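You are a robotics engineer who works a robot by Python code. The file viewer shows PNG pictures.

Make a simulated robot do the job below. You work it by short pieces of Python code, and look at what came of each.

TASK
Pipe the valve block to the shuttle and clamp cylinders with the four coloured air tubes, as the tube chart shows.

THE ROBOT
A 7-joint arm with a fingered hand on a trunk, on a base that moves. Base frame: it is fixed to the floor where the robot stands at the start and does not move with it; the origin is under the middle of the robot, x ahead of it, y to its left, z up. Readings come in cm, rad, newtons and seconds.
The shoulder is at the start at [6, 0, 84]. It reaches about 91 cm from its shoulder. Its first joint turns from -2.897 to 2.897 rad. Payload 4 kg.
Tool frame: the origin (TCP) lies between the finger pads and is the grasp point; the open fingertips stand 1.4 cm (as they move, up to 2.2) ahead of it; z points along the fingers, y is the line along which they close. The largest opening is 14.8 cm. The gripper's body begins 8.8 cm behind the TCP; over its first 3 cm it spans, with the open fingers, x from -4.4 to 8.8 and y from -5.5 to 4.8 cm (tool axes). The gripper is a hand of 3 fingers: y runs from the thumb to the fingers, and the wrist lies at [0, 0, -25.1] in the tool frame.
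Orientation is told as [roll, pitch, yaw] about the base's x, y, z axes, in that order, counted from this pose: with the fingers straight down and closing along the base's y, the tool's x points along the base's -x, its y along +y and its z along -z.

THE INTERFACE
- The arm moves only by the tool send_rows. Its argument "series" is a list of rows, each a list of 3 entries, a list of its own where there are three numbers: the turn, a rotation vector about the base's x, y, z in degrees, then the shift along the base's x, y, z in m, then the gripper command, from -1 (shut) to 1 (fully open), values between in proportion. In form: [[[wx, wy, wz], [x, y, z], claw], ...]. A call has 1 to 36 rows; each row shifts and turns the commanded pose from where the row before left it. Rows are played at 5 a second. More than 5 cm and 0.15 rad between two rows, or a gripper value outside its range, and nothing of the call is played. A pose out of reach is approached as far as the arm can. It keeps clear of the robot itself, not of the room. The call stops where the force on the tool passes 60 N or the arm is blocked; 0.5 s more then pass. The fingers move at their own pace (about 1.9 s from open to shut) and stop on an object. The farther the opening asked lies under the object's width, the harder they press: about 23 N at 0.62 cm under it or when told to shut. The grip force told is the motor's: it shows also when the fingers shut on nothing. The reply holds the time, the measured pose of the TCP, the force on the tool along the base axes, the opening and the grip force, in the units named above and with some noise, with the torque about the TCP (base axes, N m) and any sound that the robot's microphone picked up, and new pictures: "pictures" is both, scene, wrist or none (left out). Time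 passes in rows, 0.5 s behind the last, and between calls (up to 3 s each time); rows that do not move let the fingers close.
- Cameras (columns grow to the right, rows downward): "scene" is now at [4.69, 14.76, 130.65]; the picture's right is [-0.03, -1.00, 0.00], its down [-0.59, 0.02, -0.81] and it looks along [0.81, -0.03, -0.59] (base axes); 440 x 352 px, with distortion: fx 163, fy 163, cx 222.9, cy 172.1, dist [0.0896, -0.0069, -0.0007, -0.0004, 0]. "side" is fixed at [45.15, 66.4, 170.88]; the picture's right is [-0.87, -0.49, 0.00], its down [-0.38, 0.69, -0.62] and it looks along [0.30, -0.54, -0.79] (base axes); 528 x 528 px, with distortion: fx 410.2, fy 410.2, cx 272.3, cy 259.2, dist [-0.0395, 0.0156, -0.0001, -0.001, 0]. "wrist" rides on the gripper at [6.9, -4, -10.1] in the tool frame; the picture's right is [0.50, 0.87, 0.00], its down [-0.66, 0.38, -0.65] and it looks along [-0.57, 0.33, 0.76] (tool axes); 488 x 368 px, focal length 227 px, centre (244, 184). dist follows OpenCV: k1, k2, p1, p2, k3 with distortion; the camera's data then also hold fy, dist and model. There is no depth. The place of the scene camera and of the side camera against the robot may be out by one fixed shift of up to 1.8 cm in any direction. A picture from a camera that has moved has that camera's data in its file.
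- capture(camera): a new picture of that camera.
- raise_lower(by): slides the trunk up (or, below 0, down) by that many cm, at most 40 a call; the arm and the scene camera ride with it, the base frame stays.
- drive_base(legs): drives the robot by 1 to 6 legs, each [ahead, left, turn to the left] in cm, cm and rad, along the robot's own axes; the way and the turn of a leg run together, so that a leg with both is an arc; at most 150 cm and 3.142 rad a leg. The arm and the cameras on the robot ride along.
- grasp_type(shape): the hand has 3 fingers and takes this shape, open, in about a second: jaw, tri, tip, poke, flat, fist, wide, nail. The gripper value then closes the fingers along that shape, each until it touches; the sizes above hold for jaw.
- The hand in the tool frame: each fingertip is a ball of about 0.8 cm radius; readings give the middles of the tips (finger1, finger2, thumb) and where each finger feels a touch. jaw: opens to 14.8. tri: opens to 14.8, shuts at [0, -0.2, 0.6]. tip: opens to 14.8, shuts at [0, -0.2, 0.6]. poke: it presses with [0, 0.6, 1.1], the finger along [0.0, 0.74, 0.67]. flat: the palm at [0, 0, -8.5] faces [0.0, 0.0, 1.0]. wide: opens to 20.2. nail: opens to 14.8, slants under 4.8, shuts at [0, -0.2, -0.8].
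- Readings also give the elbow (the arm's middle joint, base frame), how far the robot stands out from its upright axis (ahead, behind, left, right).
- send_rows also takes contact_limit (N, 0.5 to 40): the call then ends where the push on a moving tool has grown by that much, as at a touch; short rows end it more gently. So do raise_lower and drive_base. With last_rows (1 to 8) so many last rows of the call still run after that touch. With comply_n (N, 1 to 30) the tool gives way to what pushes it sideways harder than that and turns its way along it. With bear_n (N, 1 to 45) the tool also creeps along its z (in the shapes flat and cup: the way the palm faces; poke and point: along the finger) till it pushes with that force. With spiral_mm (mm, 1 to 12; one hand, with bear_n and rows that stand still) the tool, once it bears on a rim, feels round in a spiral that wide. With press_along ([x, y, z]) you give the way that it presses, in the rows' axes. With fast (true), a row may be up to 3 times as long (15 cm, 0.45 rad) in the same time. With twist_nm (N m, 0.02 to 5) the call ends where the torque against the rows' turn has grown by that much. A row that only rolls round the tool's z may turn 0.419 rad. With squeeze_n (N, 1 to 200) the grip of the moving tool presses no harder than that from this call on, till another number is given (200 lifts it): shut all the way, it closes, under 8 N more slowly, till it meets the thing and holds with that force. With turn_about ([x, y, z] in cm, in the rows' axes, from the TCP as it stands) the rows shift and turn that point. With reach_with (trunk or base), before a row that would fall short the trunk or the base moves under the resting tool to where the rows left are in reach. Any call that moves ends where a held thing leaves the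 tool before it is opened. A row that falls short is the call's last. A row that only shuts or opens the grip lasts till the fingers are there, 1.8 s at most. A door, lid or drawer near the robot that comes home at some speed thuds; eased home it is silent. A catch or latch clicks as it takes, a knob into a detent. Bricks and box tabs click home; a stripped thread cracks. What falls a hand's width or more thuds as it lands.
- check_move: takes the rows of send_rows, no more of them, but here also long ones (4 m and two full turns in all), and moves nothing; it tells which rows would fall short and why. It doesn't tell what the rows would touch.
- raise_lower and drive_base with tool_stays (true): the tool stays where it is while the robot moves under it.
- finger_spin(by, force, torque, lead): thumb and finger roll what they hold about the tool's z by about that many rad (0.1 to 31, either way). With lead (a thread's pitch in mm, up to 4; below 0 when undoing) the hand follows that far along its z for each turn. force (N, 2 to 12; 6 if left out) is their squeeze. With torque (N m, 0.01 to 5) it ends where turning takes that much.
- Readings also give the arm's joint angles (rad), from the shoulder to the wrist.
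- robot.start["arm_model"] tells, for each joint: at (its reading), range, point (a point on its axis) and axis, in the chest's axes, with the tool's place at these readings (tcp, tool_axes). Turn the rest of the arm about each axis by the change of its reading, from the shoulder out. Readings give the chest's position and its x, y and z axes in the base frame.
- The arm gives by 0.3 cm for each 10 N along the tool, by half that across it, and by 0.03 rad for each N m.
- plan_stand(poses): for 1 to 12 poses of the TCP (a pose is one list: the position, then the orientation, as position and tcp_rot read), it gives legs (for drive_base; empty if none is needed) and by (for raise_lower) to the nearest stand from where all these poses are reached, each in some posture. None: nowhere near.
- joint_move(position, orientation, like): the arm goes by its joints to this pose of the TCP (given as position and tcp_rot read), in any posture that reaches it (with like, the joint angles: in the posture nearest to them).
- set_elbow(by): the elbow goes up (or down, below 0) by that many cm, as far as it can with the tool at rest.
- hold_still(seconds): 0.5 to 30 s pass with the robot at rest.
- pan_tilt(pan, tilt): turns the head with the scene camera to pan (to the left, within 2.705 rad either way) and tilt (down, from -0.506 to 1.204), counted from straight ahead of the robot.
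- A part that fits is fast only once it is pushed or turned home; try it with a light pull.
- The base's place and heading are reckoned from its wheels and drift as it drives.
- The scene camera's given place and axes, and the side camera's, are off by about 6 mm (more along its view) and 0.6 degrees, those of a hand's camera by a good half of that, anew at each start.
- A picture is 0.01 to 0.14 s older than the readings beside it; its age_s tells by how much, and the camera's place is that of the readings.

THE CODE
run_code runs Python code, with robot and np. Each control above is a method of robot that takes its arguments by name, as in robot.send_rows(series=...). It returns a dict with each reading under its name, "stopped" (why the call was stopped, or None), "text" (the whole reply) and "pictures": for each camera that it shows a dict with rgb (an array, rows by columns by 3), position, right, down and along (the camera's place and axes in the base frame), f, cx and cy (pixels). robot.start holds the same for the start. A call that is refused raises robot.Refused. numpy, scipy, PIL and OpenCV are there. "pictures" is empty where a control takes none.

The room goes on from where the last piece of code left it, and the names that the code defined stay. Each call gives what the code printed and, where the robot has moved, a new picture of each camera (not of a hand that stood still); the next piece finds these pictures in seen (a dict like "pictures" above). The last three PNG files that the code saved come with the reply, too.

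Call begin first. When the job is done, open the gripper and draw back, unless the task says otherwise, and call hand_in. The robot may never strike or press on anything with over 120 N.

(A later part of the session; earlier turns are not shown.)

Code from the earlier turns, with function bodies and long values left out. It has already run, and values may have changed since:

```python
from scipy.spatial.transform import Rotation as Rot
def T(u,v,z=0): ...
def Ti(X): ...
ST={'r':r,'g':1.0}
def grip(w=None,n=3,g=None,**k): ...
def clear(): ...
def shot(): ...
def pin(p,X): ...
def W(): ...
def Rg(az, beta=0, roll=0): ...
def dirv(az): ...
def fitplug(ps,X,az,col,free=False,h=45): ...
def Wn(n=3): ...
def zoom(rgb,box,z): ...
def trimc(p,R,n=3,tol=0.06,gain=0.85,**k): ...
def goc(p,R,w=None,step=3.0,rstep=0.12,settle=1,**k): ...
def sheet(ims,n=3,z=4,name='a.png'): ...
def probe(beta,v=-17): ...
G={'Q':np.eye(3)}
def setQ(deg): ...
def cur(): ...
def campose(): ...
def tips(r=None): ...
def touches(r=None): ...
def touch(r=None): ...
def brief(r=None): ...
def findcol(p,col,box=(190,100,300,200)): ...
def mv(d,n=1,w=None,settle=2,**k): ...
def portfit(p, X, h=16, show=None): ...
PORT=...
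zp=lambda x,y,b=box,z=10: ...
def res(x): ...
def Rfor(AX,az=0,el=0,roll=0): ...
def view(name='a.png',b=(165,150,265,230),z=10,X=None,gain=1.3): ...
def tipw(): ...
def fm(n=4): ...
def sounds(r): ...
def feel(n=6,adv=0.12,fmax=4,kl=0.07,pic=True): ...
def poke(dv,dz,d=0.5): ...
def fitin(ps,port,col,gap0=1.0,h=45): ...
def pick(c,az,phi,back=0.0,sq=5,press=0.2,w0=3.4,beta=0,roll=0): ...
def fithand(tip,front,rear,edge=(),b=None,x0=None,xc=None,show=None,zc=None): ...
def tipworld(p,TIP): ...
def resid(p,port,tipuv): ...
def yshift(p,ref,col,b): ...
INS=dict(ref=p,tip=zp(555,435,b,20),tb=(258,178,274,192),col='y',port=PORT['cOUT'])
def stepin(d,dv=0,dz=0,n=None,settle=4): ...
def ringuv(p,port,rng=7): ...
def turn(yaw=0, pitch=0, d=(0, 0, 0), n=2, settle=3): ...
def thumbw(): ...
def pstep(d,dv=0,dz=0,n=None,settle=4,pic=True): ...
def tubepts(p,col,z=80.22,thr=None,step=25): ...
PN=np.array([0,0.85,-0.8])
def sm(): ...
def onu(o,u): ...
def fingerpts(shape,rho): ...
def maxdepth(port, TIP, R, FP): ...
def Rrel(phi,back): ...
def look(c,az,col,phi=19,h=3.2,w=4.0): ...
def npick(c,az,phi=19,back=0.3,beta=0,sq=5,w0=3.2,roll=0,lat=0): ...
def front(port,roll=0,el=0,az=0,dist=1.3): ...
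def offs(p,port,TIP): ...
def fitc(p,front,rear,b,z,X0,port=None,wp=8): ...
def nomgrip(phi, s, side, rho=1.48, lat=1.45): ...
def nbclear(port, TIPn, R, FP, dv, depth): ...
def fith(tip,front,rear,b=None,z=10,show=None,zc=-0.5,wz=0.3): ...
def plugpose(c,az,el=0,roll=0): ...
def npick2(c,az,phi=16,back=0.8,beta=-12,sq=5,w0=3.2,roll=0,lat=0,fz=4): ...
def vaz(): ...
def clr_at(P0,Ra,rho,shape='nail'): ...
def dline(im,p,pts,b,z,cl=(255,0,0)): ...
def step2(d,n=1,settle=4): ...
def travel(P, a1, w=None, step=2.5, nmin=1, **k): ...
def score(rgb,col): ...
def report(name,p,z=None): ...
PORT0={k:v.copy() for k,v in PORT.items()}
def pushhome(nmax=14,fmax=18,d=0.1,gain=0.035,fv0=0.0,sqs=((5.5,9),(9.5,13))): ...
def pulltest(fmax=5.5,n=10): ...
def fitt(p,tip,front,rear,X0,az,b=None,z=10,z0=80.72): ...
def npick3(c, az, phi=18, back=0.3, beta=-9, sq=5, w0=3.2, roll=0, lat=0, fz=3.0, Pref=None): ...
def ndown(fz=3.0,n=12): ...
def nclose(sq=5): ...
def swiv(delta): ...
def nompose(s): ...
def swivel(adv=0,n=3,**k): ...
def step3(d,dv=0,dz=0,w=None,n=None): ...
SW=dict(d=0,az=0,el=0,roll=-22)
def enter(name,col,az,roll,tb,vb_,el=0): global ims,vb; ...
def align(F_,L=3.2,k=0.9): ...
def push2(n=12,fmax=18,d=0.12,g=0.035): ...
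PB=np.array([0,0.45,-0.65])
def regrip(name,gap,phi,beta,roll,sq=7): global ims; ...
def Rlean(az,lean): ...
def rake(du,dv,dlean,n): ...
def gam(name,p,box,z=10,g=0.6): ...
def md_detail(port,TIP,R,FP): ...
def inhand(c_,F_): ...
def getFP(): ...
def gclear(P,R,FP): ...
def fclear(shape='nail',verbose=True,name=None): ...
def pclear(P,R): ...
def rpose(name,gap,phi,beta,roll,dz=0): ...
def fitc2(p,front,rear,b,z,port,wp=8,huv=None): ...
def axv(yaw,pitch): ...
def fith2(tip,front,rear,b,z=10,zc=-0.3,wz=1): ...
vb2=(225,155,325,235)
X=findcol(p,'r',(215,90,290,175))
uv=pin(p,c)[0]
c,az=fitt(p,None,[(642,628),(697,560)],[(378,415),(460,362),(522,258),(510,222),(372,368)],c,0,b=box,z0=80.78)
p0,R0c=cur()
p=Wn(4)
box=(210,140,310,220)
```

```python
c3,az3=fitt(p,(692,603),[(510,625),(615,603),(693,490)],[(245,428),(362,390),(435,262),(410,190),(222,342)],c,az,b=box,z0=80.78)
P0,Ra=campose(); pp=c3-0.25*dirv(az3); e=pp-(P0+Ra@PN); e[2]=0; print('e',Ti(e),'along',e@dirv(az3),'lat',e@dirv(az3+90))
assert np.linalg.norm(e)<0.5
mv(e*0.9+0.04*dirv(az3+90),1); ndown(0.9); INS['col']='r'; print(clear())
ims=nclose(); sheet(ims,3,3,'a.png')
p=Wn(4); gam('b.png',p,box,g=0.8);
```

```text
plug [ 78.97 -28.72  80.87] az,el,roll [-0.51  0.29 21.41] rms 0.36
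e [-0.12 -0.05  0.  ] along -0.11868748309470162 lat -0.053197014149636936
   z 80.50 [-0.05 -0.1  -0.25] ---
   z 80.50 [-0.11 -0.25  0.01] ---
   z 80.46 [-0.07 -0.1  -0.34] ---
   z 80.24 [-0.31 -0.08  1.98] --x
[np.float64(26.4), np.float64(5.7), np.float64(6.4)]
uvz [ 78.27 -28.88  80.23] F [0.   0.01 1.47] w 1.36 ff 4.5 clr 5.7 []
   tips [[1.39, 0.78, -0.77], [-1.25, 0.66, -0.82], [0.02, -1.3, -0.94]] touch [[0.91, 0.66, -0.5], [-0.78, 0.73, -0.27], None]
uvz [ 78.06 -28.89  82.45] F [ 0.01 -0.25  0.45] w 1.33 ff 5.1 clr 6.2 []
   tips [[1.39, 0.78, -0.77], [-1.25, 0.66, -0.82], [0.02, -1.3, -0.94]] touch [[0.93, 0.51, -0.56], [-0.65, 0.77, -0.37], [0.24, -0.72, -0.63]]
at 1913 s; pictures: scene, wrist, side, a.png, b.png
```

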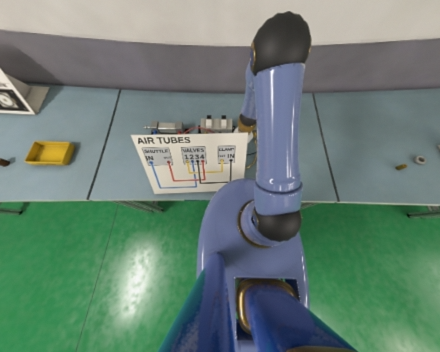

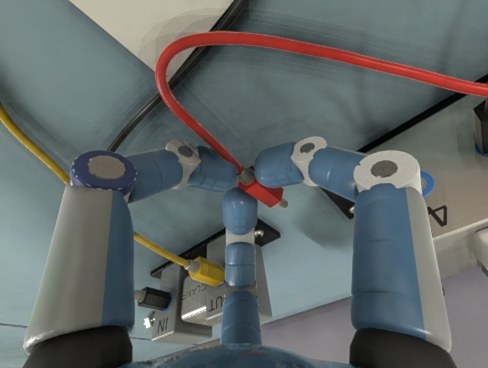

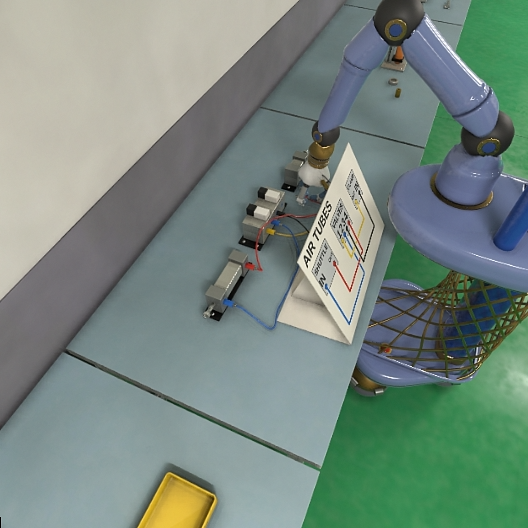

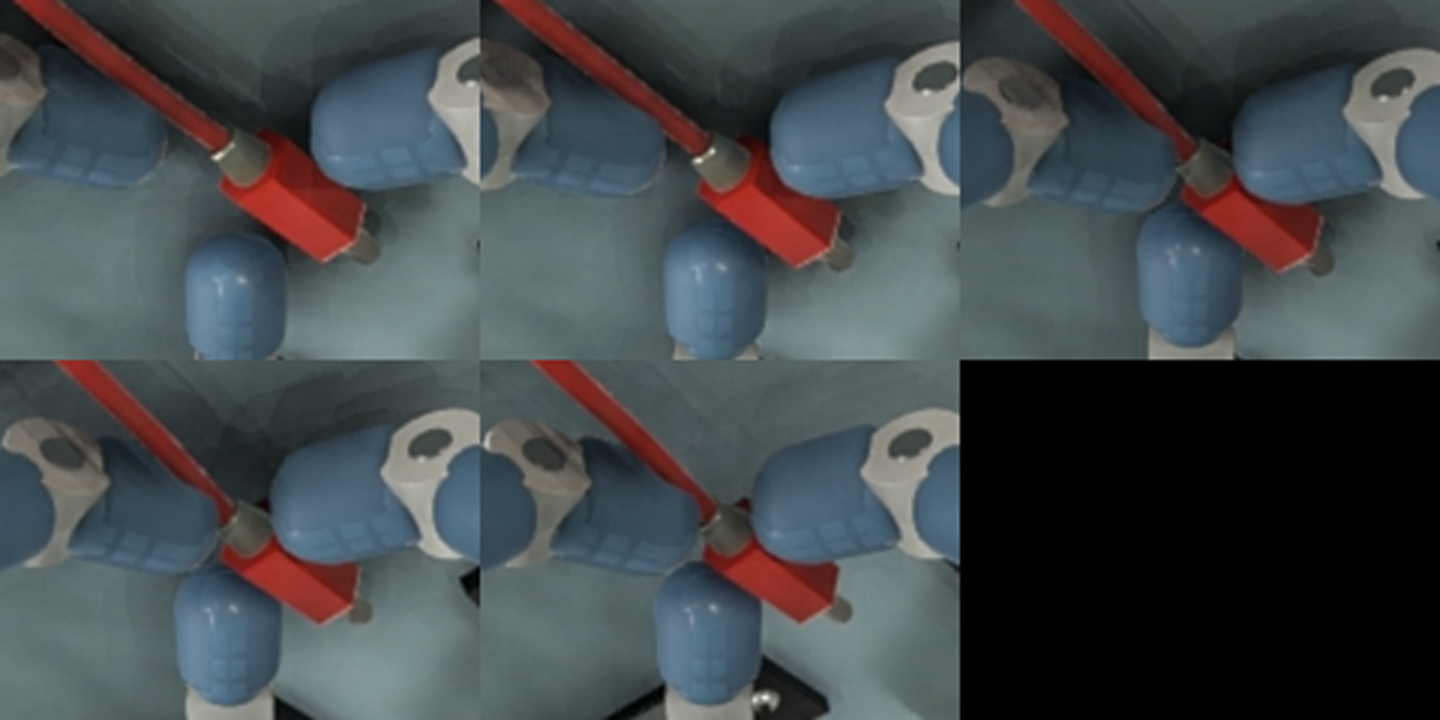

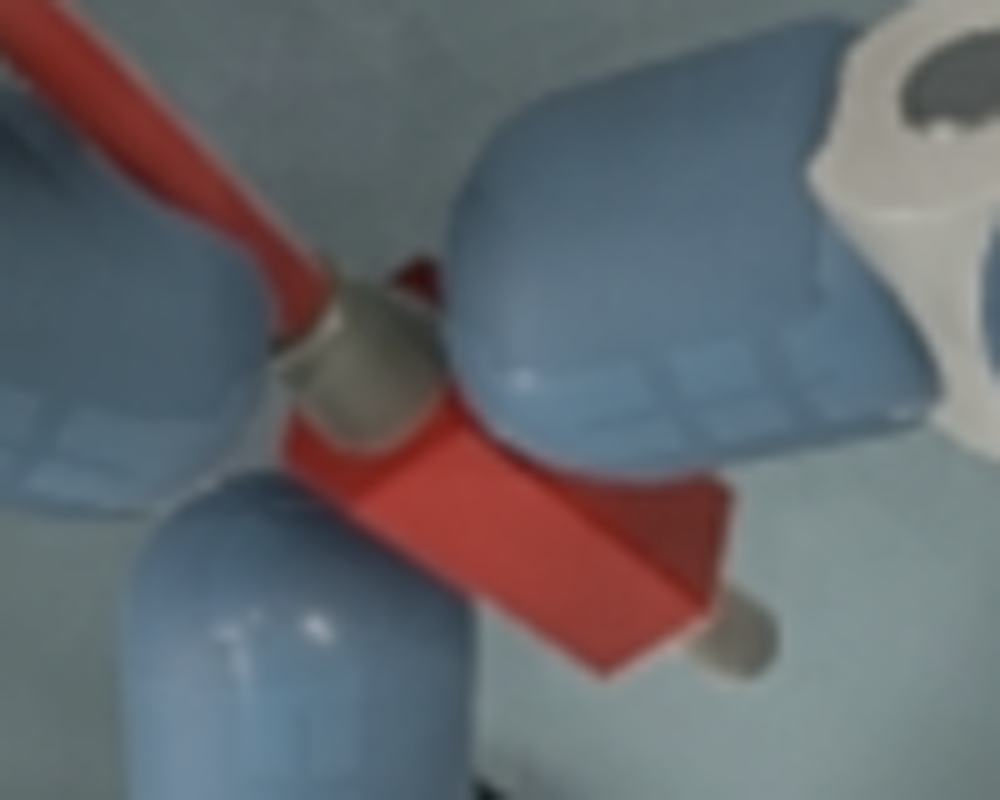

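```python
TIP,AX,ch_,Fh=fith2((743,640),[(605,680),(708,612),(733,490)],[(278,465),(350,510),(452,418),(420,255)],box,zc=-0.3)
FP=getFP(); PP=np.array([0,0.65,-0.35]); el_=np.array(ST['r']['elbow']); p0,R0c=cur(); w0=p0-25.1*R0c[:,2]
for roll in(20,25,30):
    print(roll,[(az_,[x[0] for x in md_detail(PORT0['v4'],TIP,Rfor(AX,az_,0,roll),FP)],round(float(nbclear(PORT0['v4'],TIP,Rfor(AX,az_,0,roll),FP,3.84,0.8)),2)) for az_ in(-3,0)],pclear(*plugpose(T(80.3,-22.2,84.2),0,0,roll))[0],gclear(*plugpose(T(80.3,-22.2,84.2),0,0,roll),FP)[::4])
```

```text
c [-0.25  1.32 -0.1 ] yaw 18.0 pitch 9.1 roll -3.7 rms 0.44 tip [-1.06  3.8   0.32] s [3.75 3.07 5.32] lat [1.48 1.33 0.7 ]
20 [(-3, [2.24, 0.75], 0.8), (0, [2.39, 0.64], 0.92)] [6.5, 6.7] (4.9, 3.6)
25 [(-3, [2.25, 0.77], 1.05), (0, [2.39, 0.66], 1.18)] [7.1, 7.5] (5.01, 3.7)
30 [(-3, [2.27, 0.77], 1.28), (0, [2.4, 0.66], 1.43)] [8.1, 8.7] (5.1, 4.0)
at 1913 s; pictures: none, as the robot has not moved
```

```python
r=goc(*plugpose(T(79.5,-27,84.3),0,-1,15),step=0.6,rstep=0.05,settle=2,contact_limit=2); brief(); print(clear())
r=goc(*plugpose(T(79.9,-22.3,84.2),-1,0,25),step=0.5,rstep=0.04,settle=3,contact_limit=2); brief(); P0,Ra=campose(); print(clear(),gclear(P0,Ra,FP)); fclear(); touch()
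p=Wn(5); a4=report('v4',p,84.2); box=(220,150,320,230); gam('b.png',p,box,g=0.8);
```

```text
uvz [ 78.15 -26.83  83.84] F [-0.05 -0.02  0.12] w 1.32 ff 4.8 clr 7.3 []
[np.float64(28.4), np.float64(7.6), np.float64(7.3)]
uvz [ 78.68 -22.32  83.86] F [-0.14  0.47 -0.22] w 1.32 ff 4.6 clr 6.8 []
[np.float64(28.1), np.float64(6.8), np.float64(6.8)] (4.72, array([ 72.92, -25.07,  85.9 ]), 'cam', array([ 71.17, -21.48,  94.12]), 3.3)
[(3.68, 0, 8, array([ 79.47, -20.3 ,  87.13])), (1.94, 0, 10, array([ 81.36, -26.24,  84.94])), (5.73, 0, 0, array([ 77.54, -23.51,  84.42]))]
   tips [[1.39, 0.78, -0.77], [-1.3, 0.46, -0.82], [0.02, -1.3, -0.94]] touch [[0.89, 0.55, -0.48], [-0.58, 0.66, -0.15], [0.3, -0.58, -0.59]]
v4 old [ 83.83 -22.19  84.14] new [ 83.94 -22.19  84.2 ] q 1.00
at 1918 s; pictures: scene, wrist, side, b.png
```

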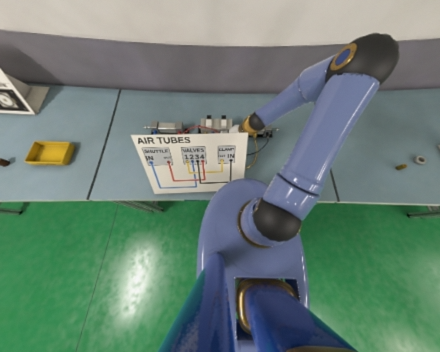

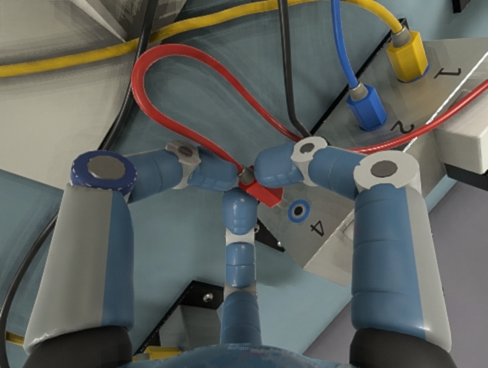

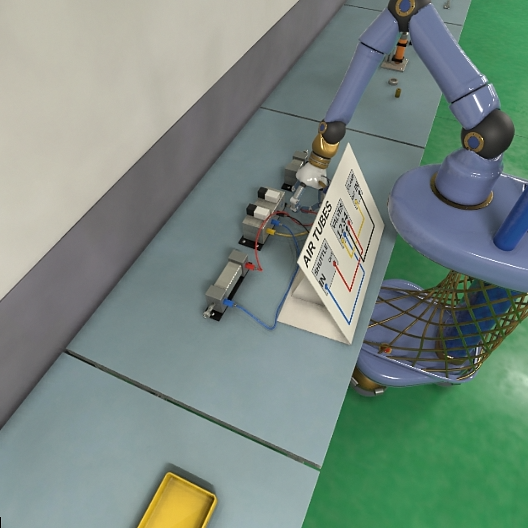

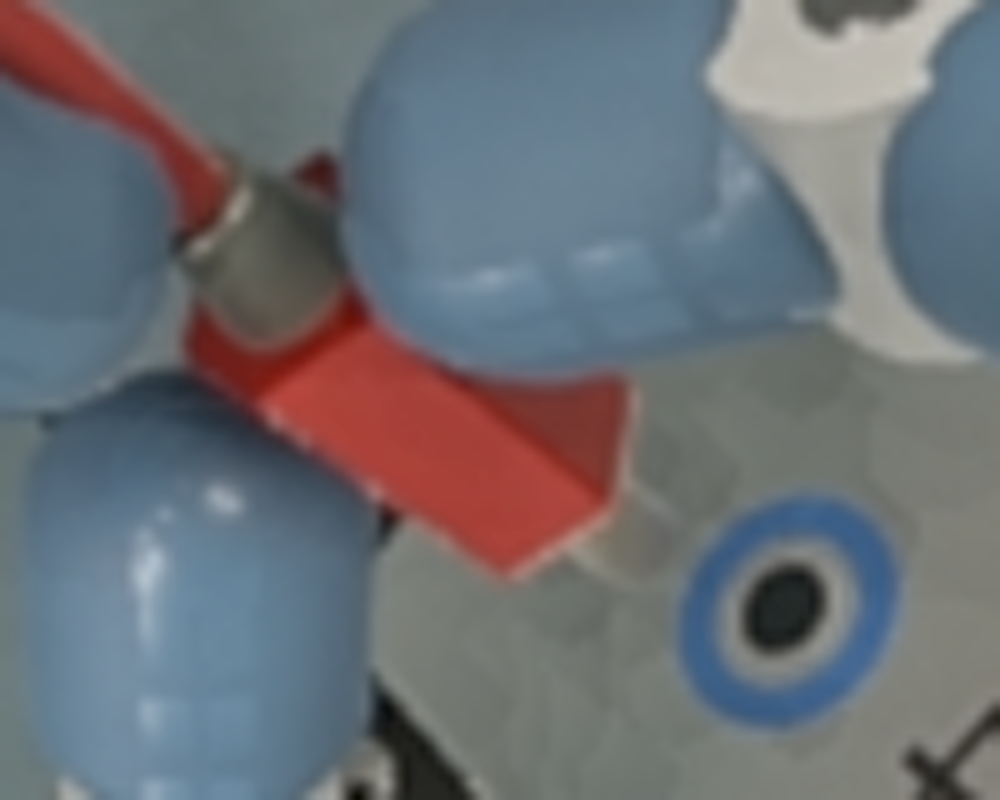

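```python
TIP,AX,ch_,Fh=fith2((643,540),[(507,580),(610,507),(635,383)],[(182,360),(255,405),(358,312),(325,150)],box,zc=-0.25,wz=2)
PORT['v4']=a4
vb=(255,175,325,240)
INS.update(ref=p,tip=pin(G['CT'],TIP-0.25*AX)[0],tb=(260,188,286,211),col='r',port=PORT['v4']); ims=[]
o,q=offs(p,INS['port'],TIP); print(o,q)
stepin(o[0]-0.7,o[1],o[2]); o,q=offs(Wn(3),INS['port'],TIP); print(o,q)
stepin(o[0]-0.35,o[1]*0.8,o[2]*0.7); o,q=offs(Wn(3),INS['port'],TIP); print(o,q); fclear()
F=stepin(0.15,o[1]*0.6,o[2]*0.5); o,q=offs(Wn(3),INS['port'],TIP); print(o,q)
for i in range(6):
    F=stepin(0.12,float(np.clip(o[1]*0.4,-.04,.04)),0); o,q=offs(Wn(3),INS['port'],TIP); print('    ',o,q)
    if np.linalg.norm(F)>1.0 or o[0]<-0.3: break
fclear(); touch(); sheet(ims,4,1); p=Wn(5); gam('b.png',p,box,g=0.8);
```

```text
c [-0.2   1.3  -0.13] yaw 18.7 pitch 9.3 roll -4.5 rms 0.50 tip [-1.03  3.77  0.3 ] s [3.73 3.19 5.27] lat [1.42 1.45 0.74]
[ 1.47  0.16 -0.1 ] 0.9994075515881033
step 0.77 0.16 -0.10 F [-0.14 -0.09  0.05] w 1.32 ff 5.3 slip [0.   0.12] a,b [-1.16 -0.07] q 0.95 [] T xxx
[0.78 0.09 0.07] 0.9487380486660588
step 0.43 0.07 0.05 F [-0.15 -0.18 -0.52] w 1.32 ff 4.6 slip [-0.12  0.12] a,b [-0.68  0.02] q 0.84 [] T xxx
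[ 0.39 -0.01  0.01] 0.8397273476254068
[(2.84, 0, 8, array([ 80.31, -20.19,  86.83])), (1.12, 0, 10, array([ 82.2 , -26.14,  84.63])), (4.9, 0, 0, array([ 78.37, -23.41,  84.12]))]
step 0.15 -0.00 0.00 F [-0.08 -0.42 -0.15] w 1.32 ff 4.7 slip [-0.12  0.12] a,b [-0.49  0.02] q 0.83 [] T xxx
[ 0.13 -0.02  0.08] 0.827469190762043
step 0.12 -0.01 0.00 F [-0.13  0.19 -0.27] w 1.32 ff 5.0 slip [-0.12  0.12] a,b [-0.3  0. ] q 0.81 [] T xxx
     [ 0.06 -0.01 -0.01] 0.813254798443052
step 0.12 -0.00 0.00 F [-0.26 -0.14 -0.13] w 1.32 ff 5.0 slip [-0.25  0.12] a,b [-0.24 -0.07] q 0.79 [] T xxx
     [-0.05  0.06  0.02] 0.7944593928419186
step 0.12 0.02 0.00 F [-0.09 -0.25 -0.26] w 1.32 ff 4.9 slip [-0.25  0.12] a,b [-0.09 -0.  ] q 0.75 [] T xxx
     [-0.12 -0.01 -0.04] 0.7536586130034567
step 0.12 -0.00 0.00 F [-0.25 -0.13 -0.27] w 1.27 ff 5.2 slip [-0.12  0.  ] a,b [-0.03 -0.01] q 0.73 [] T xxx
     [-0.29  0.02  0.05] 0.7310447755765848
step 0.12 0.01 0.00 F [-1.01  0.17 -0.22] w 1.27 ff 5.1 slip [-0.38 -0.38] a,b [0.11 0.  ] q 0.69 [] T xxx
     [-0.35 -0.   -0.05] 0.6869960120784089
[(1.94, 0, 8, array([ 81.21, -20.08,  87.06])), (0.23, 0, 8, array([ 82.99, -25.7 ,  84.6 ])), (3.99, 0, 0, array([ 79.28, -23.3 ,  84.36]))]
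   tips [[1.44, 0.67, -0.81], [-1.3, 0.46, -0.82], [0.02, -1.3, -0.94]] touch [[0.86, 0.61, -0.53], [-0.63, 0.65, -0.23], [0.27, -0.66, -0.62]]
at 1928 s; pictures: scene, wrist, side, a.png, b.png
```

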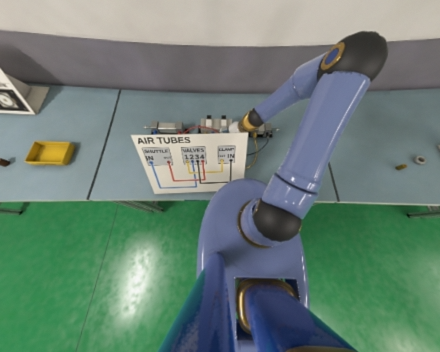

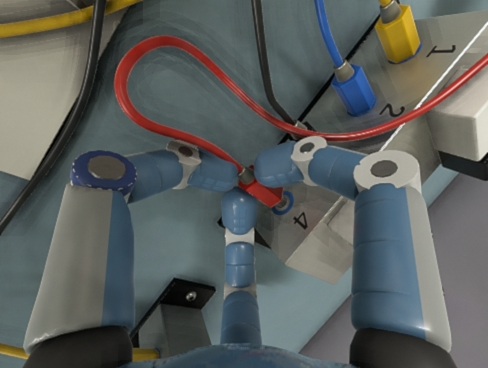

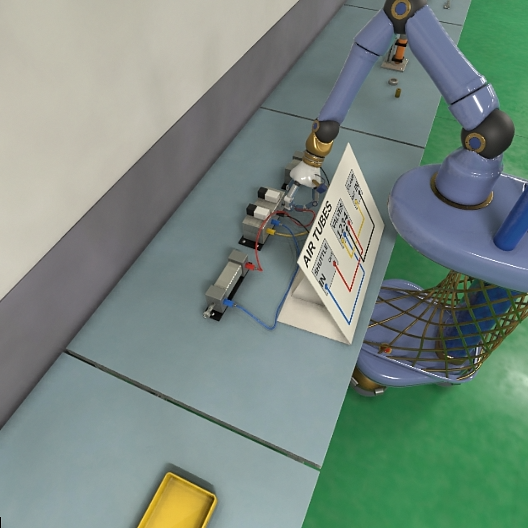

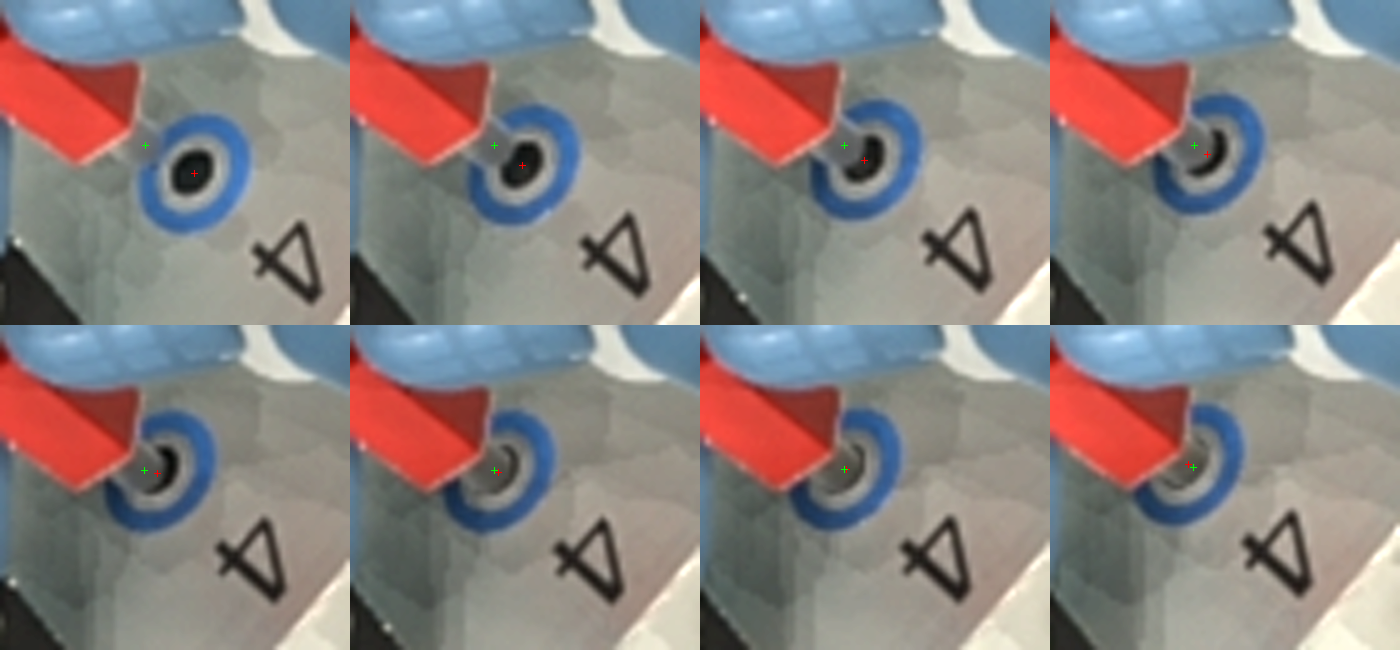

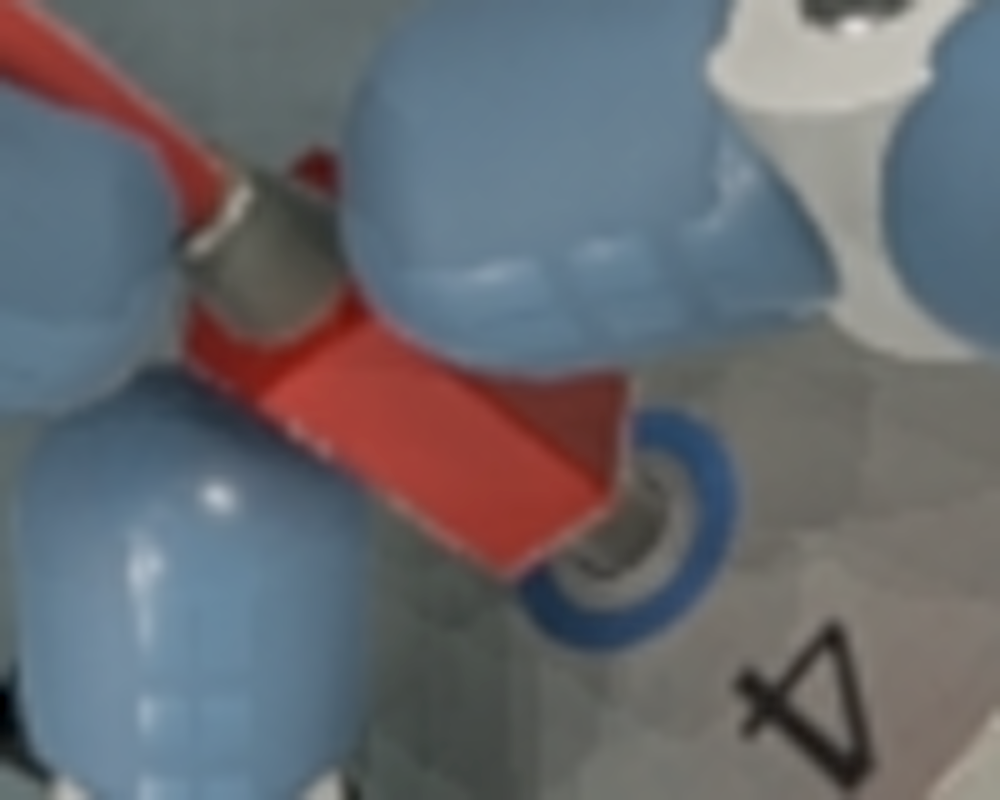

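```python
c_,F_=fitc2(p,[(507,580),(610,505),(635,380)],[(182,358),(255,403),(358,310),(322,148)],box,10,PORT['v4']); TIP,AX=inhand(c_,F_)
FP=getFP(); PP=np.array([0,0.65,-0.3]); Ra=campose()[1]
a_=Ti(F_[:,0]*100)/100; az0,el0=np.degrees(np.arctan2(a_[1],a_[0])),np.degrees(np.arcsin(a_[2]))
roll0=min(np.arange(15,45,0.25),key=lambda r_:np.linalg.norm(Rot.from_matrix(Rfor(AX,az0,el0,r_)@Ra.T).as_rotvec())); print(az0,el0,roll0)
SW.update(d=0,az=az0,el=el0,roll=roll0); ims=[]
swivel(d=3.5,az=0.3,el=el0*0.5,adv=0.06); fclear()
swivel(d=7,az=1.5,el=0,adv=0.08); fclear(); touch()
p=Wn(5); gam('b.png',p,box,g=0.8);
```

```text
c [ 81.68 -22.07  84.29] az,el,roll [ -1.54  -0.46 -38.16] range -0.04 rms 0.44 gap 1.08 port [ 83.95 -22.14  84.27]
TIP [-1.04  3.75  0.32] AX [-0.32  0.93  0.17] yaw 18.9 pitch 9.5
-1.5441379866418843 -0.4599054843310784 25.25
swivel {'d': 3.5, 'az': 0.3, 'el': np.float64(-0.2299527421655392), 'roll': np.float64(25.25)} F [-2.11  0.6   0.21] w 1.27 ff 4.7 []  [np.float64(8.4), np.float64(8.6)]
[(1.81, 0, 10, array([ 81.34, -20.13,  87.32])), (0.35, 0, 8, array([ 82.89, -25.77,  84.38])), (4.0, 0, 0, array([ 79.27, -23.33,  84.23]))]
swivel {'d': 7, 'az': 1.5, 'el': 0, 'roll': np.float64(25.25)} F [-2.96  0.61  0.2 ] w 1.28 ff 4.8 []  [np.float64(8.5), np.float64(8.8)]
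[(1.47, 0, 10, array([ 81.68, -20.06,  87.34])), (0.35, 0, 8, array([ 82.91, -25.83,  84.31])), (3.89, 0, 0, array([ 79.38, -23.26,  84.26]))]
   tips [[1.55, 0.69, -0.79], [-1.21, 0.53, -0.84], [0.02, -1.3, -0.94]] touch [[0.96, 0.47, -0.44], [-0.55, 0.59, -0.22], [0.27, -0.69, -0.6]]
at 1930 s; pictures: scene, wrist, side, b.png
```

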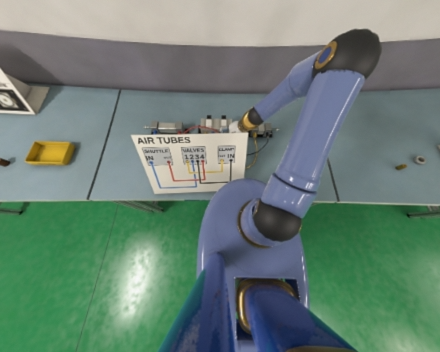

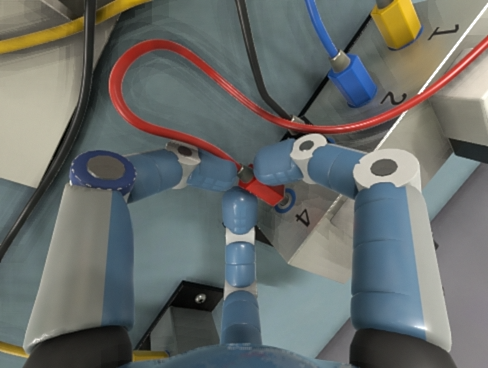

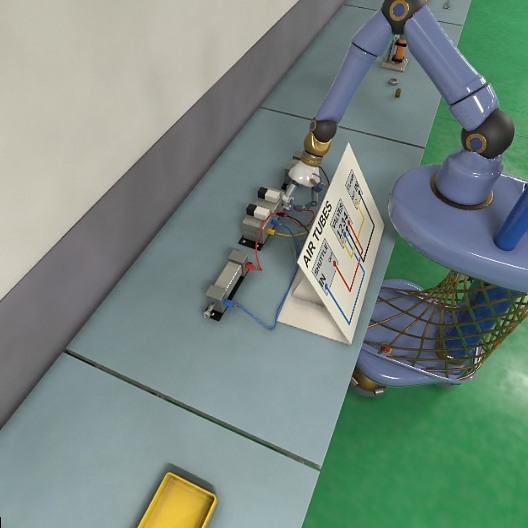

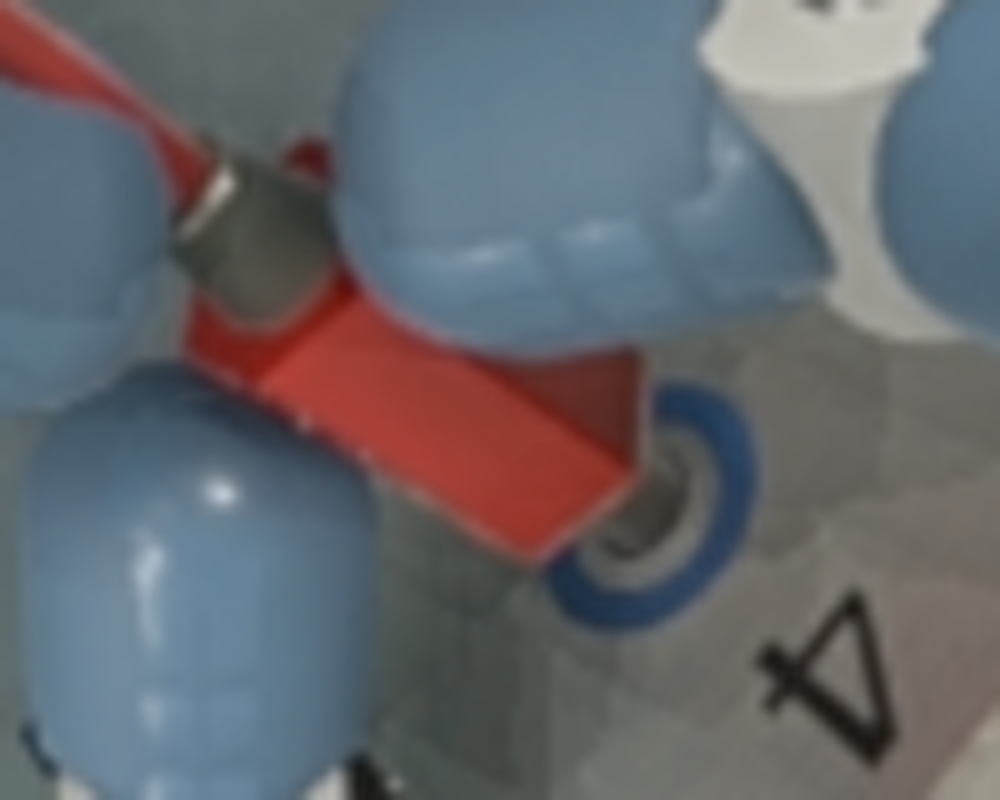

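```python
c_,F_=fitc2(p,[(533,565),(634,478),(645,350)],[(183,355),(253,397),(352,292),(315,135)],box,10,PORT['v4']); inhand(c_,F_)
ims=[]
swivel(d=10,az=2.2,el=0,adv=0.05); fclear()
r=grip(0.3,n=2,squeeze_n=6.5)
pk=0
for i in range(4):
    F=step3(0.12,0,0); fc=fclear(); pk=min(pk,F[0])
    if F[0]<-7 or fc[1][0]<0.06: break
touch(); p=Wn(5); gam('b.png',p,box,g=0.8);
```

```text
c [ 81.68 -22.07  84.2 ] az,el,roll [-1.49 -1.58 20.19] range -0.00 rms 0.53 gap 1.01 port [ 83.88 -22.15  84.14]
TIP [-0.68  3.73  0.21] AX [-0.26  0.95  0.16] yaw 15.0 pitch 9.4
swivel {'d': 10, 'az': 2.2, 'el': 0, 'roll': np.float64(25.25)} F [-3.89  0.85  0.36] w 1.28 ff 4.9 []  [np.float64(8.6), np.float64(8.9)]
[(1.16, 0, 10, array([ 81.99, -20.23,  87.35])), (0.33, 0, 8, array([ 83.  , -25.94,  84.28])), (3.72, 0, 0, array([ 79.55, -23.26,  84.33]))]
step 0.12 0.00 0.00 F [-4.7   1.18  0.32] w 1.23 ff 6.6 [] xxx 
[(1.26, 0, 10, array([ 81.89, -20.19,  87.35])), (0.39, 0, 8, array([ 82.88, -25.86,  84.3 ])), (3.81, 0, 0, array([ 79.46, -23.23,  84.34]))]
step 0.12 0.00 0.00 F [-4.06  1.08  0.12] w 1.23 ff 6.5 [] xxx 
[(1.03, 0, 10, array([ 82.13, -20.36,  87.45])), (0.28, 0, 8, array([ 83.11, -26.03,  84.4 ])), (3.57, 0, 0, array([ 79.7 , -23.4 ,  84.43]))]
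step 0.12 0.00 0.00 F [-3.83  0.97  0.09] w 1.23 ff 6.5 [] xxx 
[(0.93, 0, 10, array([ 82.22, -20.26,  87.29])), (0.15, 0, 8, array([ 83.2 , -25.93,  84.23])), (3.49, 0, 0, array([ 79.78, -23.3 ,  84.27]))]
step 0.12 0.00 0.00 F [-5.18  0.57  0.08] w 1.23 ff 6.4 [] xxx 
[(0.89, 0, 10, array([ 82.27, -20.12,  87.4 ])), (0.05, 0, 8, array([ 83.2 , -25.74,  84.37])), (3.43, 0, 0, array([ 79.84, -23.16,  84.39]))]
   tips [[1.49, 0.59, -0.69], [-1.11, 0.42, -0.93], [0.02, -1.3, -0.94]] touch [[0.92, 0.5, -0.35], [-0.5, 0.51, -0.2], [0.29, -0.74, -0.58]]
at 1937 s; pictures: scene, wrist, side, b.png
```

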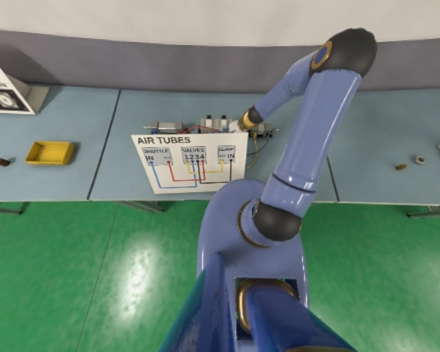

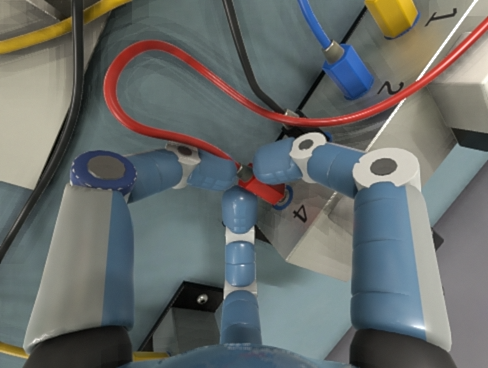

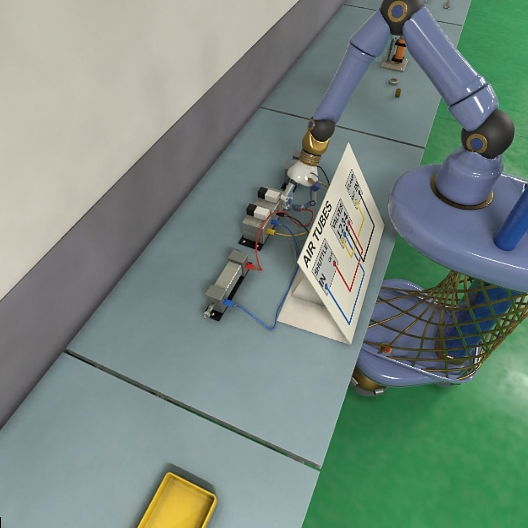

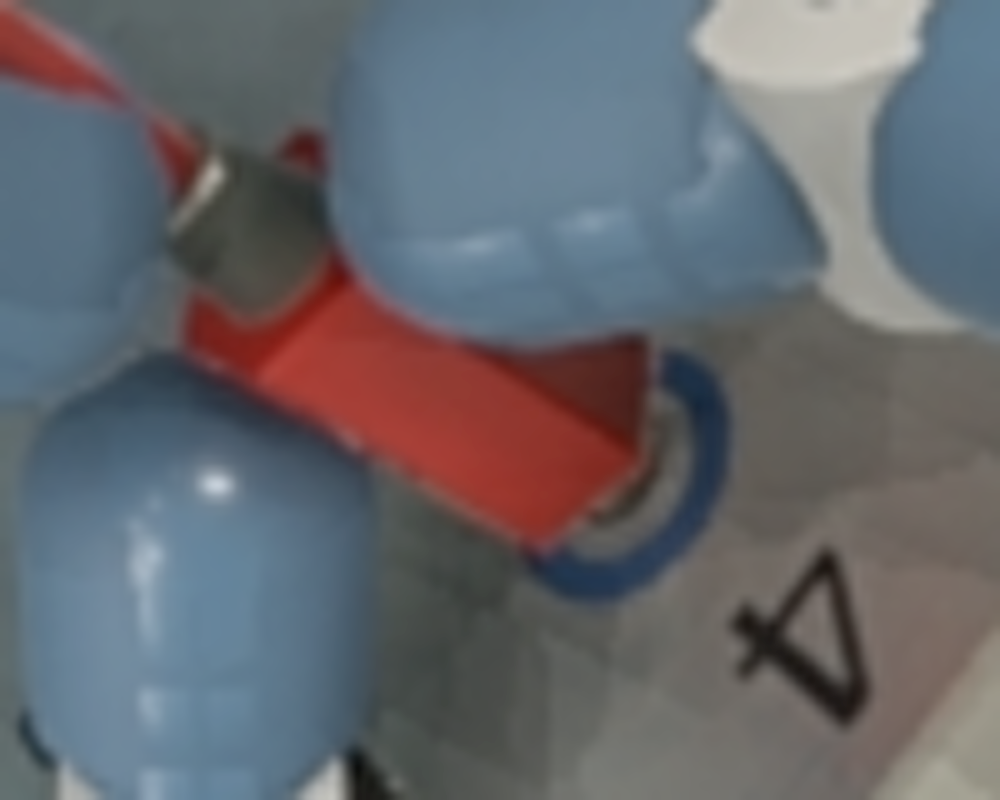

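```python
c_,F_=fitc2(p,[(540,555),(638,465),(648,335)],[(183,345),(255,385),(348,280),(310,125)],box,10,PORT['v4']); Ra=campose()[1]
el_=np.array(ST['r']['elbow']); p0,R0c=cur(); w0=p0-25.1*R0c[:,2]
FPc=fingerpts('nail',0.95); FPo=fingerpts('nail',2.0)
for phi in(5,8):
  for beta in(-6,-9):
    for roll in(24,30):
        P,R=rpose('v4',0.66,phi,beta,roll,-0.1); Tp=R.T@(PORT['v4']+T(0.79,0,0)-P)
        print(phi,beta,roll,pclear(P,R)[0],[x[0] for x in md_detail(PORT0['v4'],Tp,R,FPc)],[x[0] for x in md_detail(PORT0['v4'],Tp,R,FPo)],'nb %.2f %.2f'%(nbclear(PORT0['v4'],Tp,R,FPc,3.82,1.8),nbclear(PORT0['v4'],Tp,R,FPo,3.82,0.8)),gclear(P,R,FPo)[::4])
ims=[]
step3(-0.3,n=2)
r=grip(1.8,n=4); brief()
r=mv(T(-0.45,0,0),2,w=2.2); brief(); touch(); print(clear())
P,R=rpose('v4',0.66,7,-8,28,dz=-0.15); print('move',Ti(P-campose()[0]))
r=goc(P,R,step=0.3,rstep=0.035,settle=3,contact_limit=3); brief(); touch(); print(clear()); fclear()
p=Wn(5); box5=(225,150,325,230); gam('b.png',p,box5,g=0.8);
```

```text
c [ 82.12 -21.98  84.27] az,el,roll [-2.4  -2.09 19.89] range 0.01 rms 0.53 gap 0.67 port [ 83.98 -22.11  84.21]
5 -6 24 [8.7, 9.0] [2.34, 2.23] [2.16, 2.11] nb 0.75 0.58 (4.42, 6.5)
5 -6 30 [9.6, 10.0] [2.42, 2.22] [2.19, 2.06] nb 1.03 0.88 (4.55, 6.4)
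5 -9 24 [7.5, 7.8] [2.55, 2.28] [2.24, 2.17] nb 0.79 0.63 (4.19, 6.0)
5 -9 30 [8.6, 8.9] [2.6, 2.27] [2.27, 2.12] nb 1.07 0.93 (4.29, 6.0)
8 -6 24 [8.7, 9.0] [2.6, 2.07] [2.38, 1.9] nb 0.72 0.59 (4.62, 6.1)
8 -6 30 [9.6, 10.0] [2.66, 2.06] [2.4, 1.84] nb 1.01 0.90 (4.74, 6.1)
8 -9 24 [7.6, 7.8] [2.76, 2.13] [2.45, 1.96] nb 0.75 0.64 (4.39, 5.6)
8 -9 30 [8.6, 8.9] [2.78, 2.13] [2.48, 1.93] nb 1.04 0.94 (4.49, 5.6)
step -0.30 0.00 0.00 F [-1.81  0.48  0.12] w 1.19 ff 6.3 [] xxx 
uvz [ 80.86 -22.11  83.72] F [ 0.03  0.26 -0.13] w 1.89 ff 0.1 clr 8.8 []
uvz [ 80.31 -22.16  83.94] F [0.74 0.24 0.61] w 2.35 ff 0.0 clr 8.5 []
   tips [[1.55, 0.94, -0.9], [-1.68, 1.05, -0.76], [-0.02, -1.98, -0.77]] touch [None, None, None]
[np.float64(27.5), np.float64(8.5), np.float64(8.7)]
move [-0.46  0.4  -0.48]
uvz [ 79.99 -21.87  83.43] F [ 0.62 -0.23 -0.22] w 2.23 ff 0.0 clr 8.4 []
   tips [[1.71, 1.02, -0.85], [-1.68, 1.05, -0.76], [-0.06, -1.93, -0.75]] touch [None, None, None]
[np.float64(27.2), np.float64(8.4), np.float64(8.7)]
[(1.56, 0, 11, array([ 81.6 , -19.86,  87.46])), (1.0, 0, 8, array([ 82.41, -26.28,  83.37])), (5.16, 0, 0, array([ 78.11, -22.95,  83.71]))]
at 1942 s; pictures: scene, wrist, side, b.png
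```

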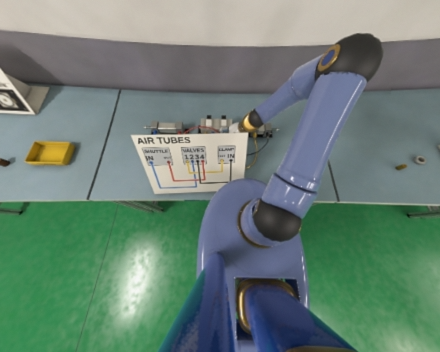

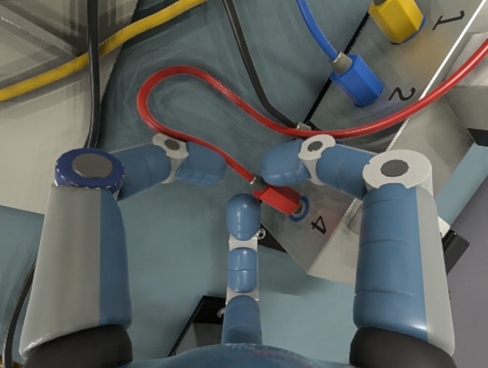

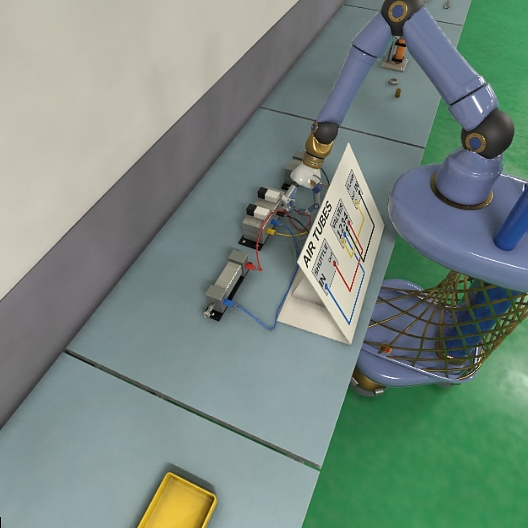

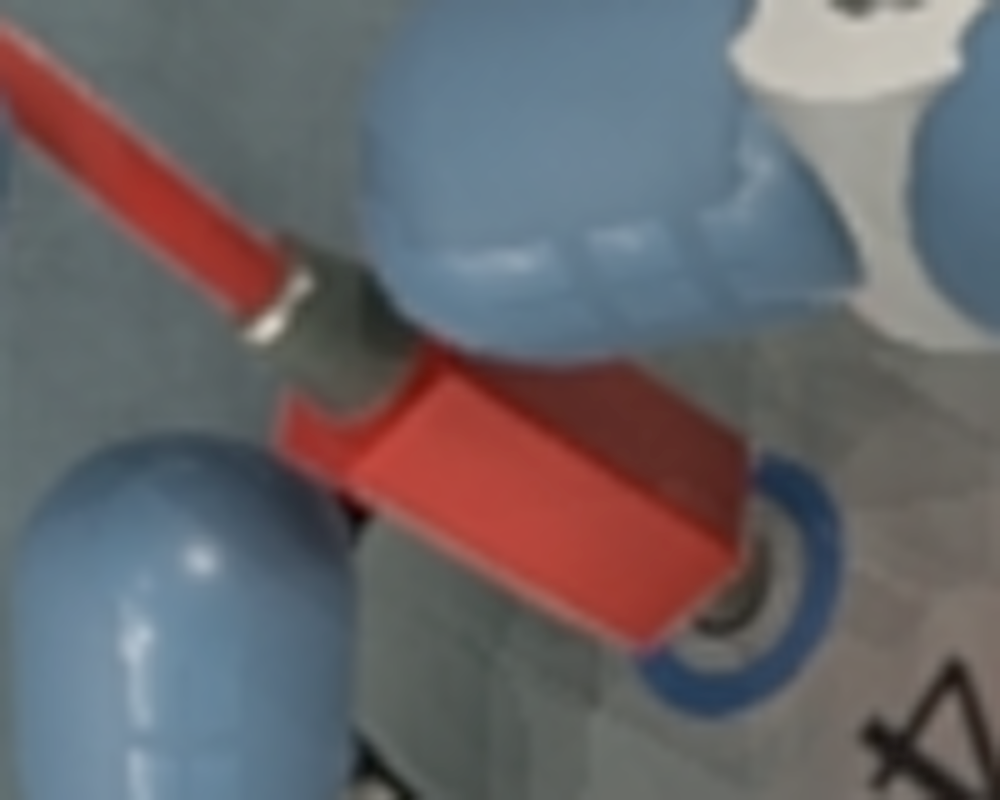

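```python
c_,F_=fitc2(p,[(643,655),(740,560),(752,440)],[(275,447),(345,483),(445,372)],box5,10,PORT['v4'])
P0,Ra=campose(); cone=c_-(1.19+0.65)*F_[:,0]; print('cone in hand',Ra.T@(cone-P0))
e=cone-(P0+Ra@(PB+[0,0,-0.1])); print(Ti(e))
assert np.linalg.norm(e)<0.6
ims=[]
r=mv(e*0.7,1,settle=3)
r=grip(1.4,n=3,squeeze_n=7); brief(); touch(); ims.append(view(None,vb2,4,gain=1.5)[1])
r=grip(0.3,n=5); brief(); touch(); ims.append(view(None,vb2,4,gain=1.5)[1]); fclear()
ok=push2(7); print(ok); touch(); fclear()
sheet(ims[:2]+ims[-4:],3,1)
```

```text
c [ 81.85 -22.    84.21] az,el,roll [-5.    1.66 18.2 ] range -0.14 rms 0.34 gap 0.76 port [ 83.79 -22.19  84.25]
cone in hand [ 0.45  0.27 -0.76]
[-0.23  0.39  0.18]
uvz [ 79.73 -21.57  83.4 ] F [-1.16 -0.61 -0.21] w 1.47 ff 0.0 clr 8.1 ['stopped in row 3: the held thing left the tool; the commanded pose is ']
   tips [[1.4, 0.84, -0.72], [-1.42, 0.89, -0.73], [0.02, -1.45, -0.78]] touch [None, [-0.63, 1.14, -0.6], None]
uvz [ 79.7  -21.43  83.49] F [-0.64 -0.28  0.25] w 0.67 ff 3.7 clr 8.0 []
   tips [[0.94, 0.55, -0.76], [-0.84, 0.27, -1.03], [-0.03, -1.11, -0.95]] touch [[0.31, 0.42, -0.68], [-0.32, 0.6, -0.68], None]
[(1.95, 0, 12, array([ 81.23, -20.23,  87.67])), (1.38, 0, 11, array([ 81.87, -26.01,  84.31])), (4.48, 0, 0, array([ 78.79, -22.71,  84.02]))]
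step 0.12 0.00 0.00 F [-2.49  0.14  0.24] w 0.57 ff 7.3 [] xx- 
step 0.12 0.00 0.00 F [-4.65 -0.17  0.12] w 0.56 ff 6.9 [] xx- 
step 0.12 0.00 0.00 F [-6.64 -0.56  0.11] w 0.51 ff 7.4 [] xx- 
step 0.12 -0.02 0.00 F [-7.56 -0.58  0.22] w 0.48 ff 5.0 [] xx- 
step 0.12 -0.02 0.00 F [-8.47 -0.3  -0.1 ] w 0.51 ff 4.8 [] xx- 
step 0.12 0.00 0.00 F [-11.09  -0.87   0.96] w 0.52 ff 5.0 [] xx- 
step 0.12 -0.03 0.03 F [-11.31  -0.28   0.09] w 0.48 ff 6.3 [] xx- 
False
   tips [[0.91, 0.25, -0.68], [-0.8, -0.1, -1.02], [0.03, -1.16, -0.77]] touch [[0.35, 0.16, -0.74], [-0.39, 0.13, -0.72], None]
[(1.6, 2, 17, array([ 81.88, -20.06,  89.92])), (1.02, 0, 11, array([ 82.24, -25.97,  84.4 ])), (4.12, 0, 0, array([ 79.15, -22.73,  84.09]))]
at 1955 s; pictures: scene, wrist, side, a.png
```

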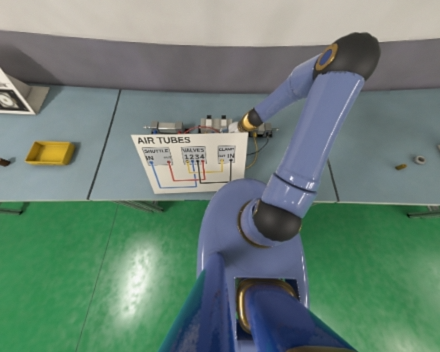

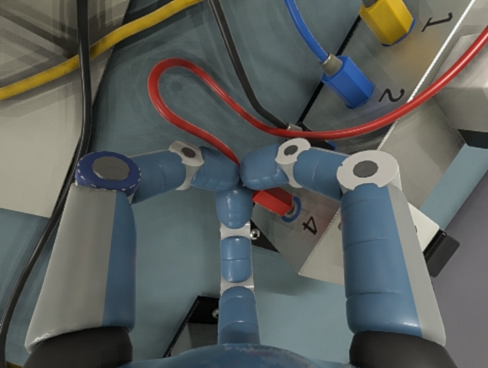

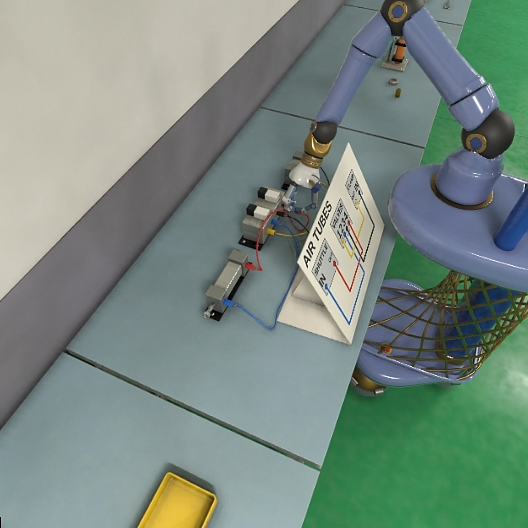

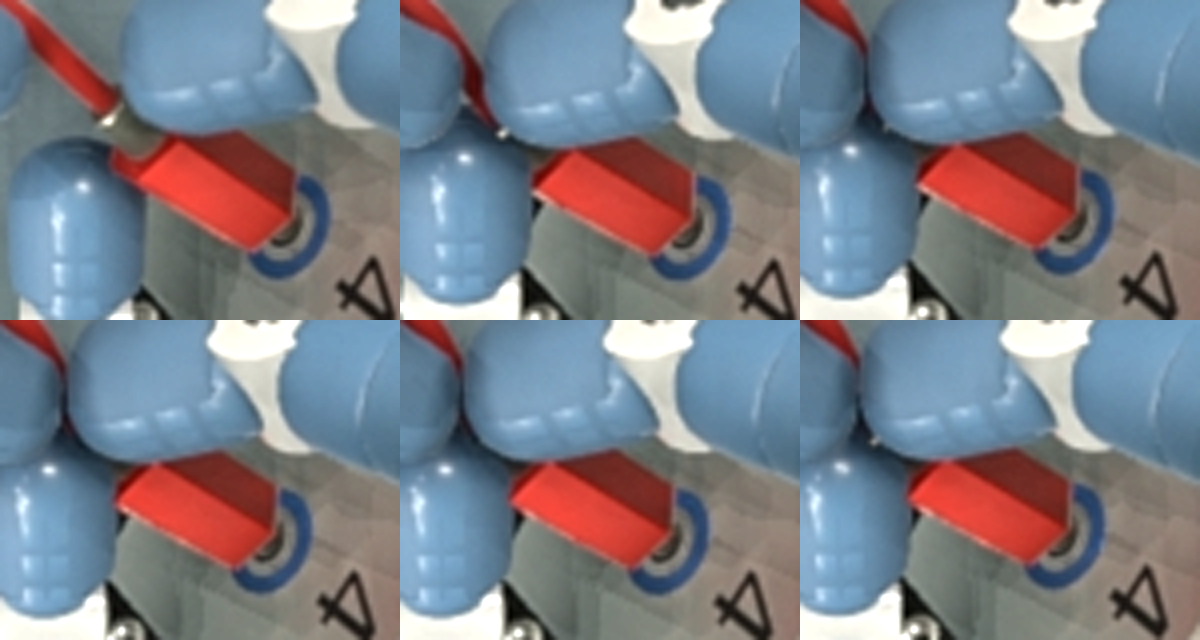

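```python
p=Wn(5); gam('b.png',p,box5,g=0.8);
```

```text
at 1955 s; pictures: b.png
```

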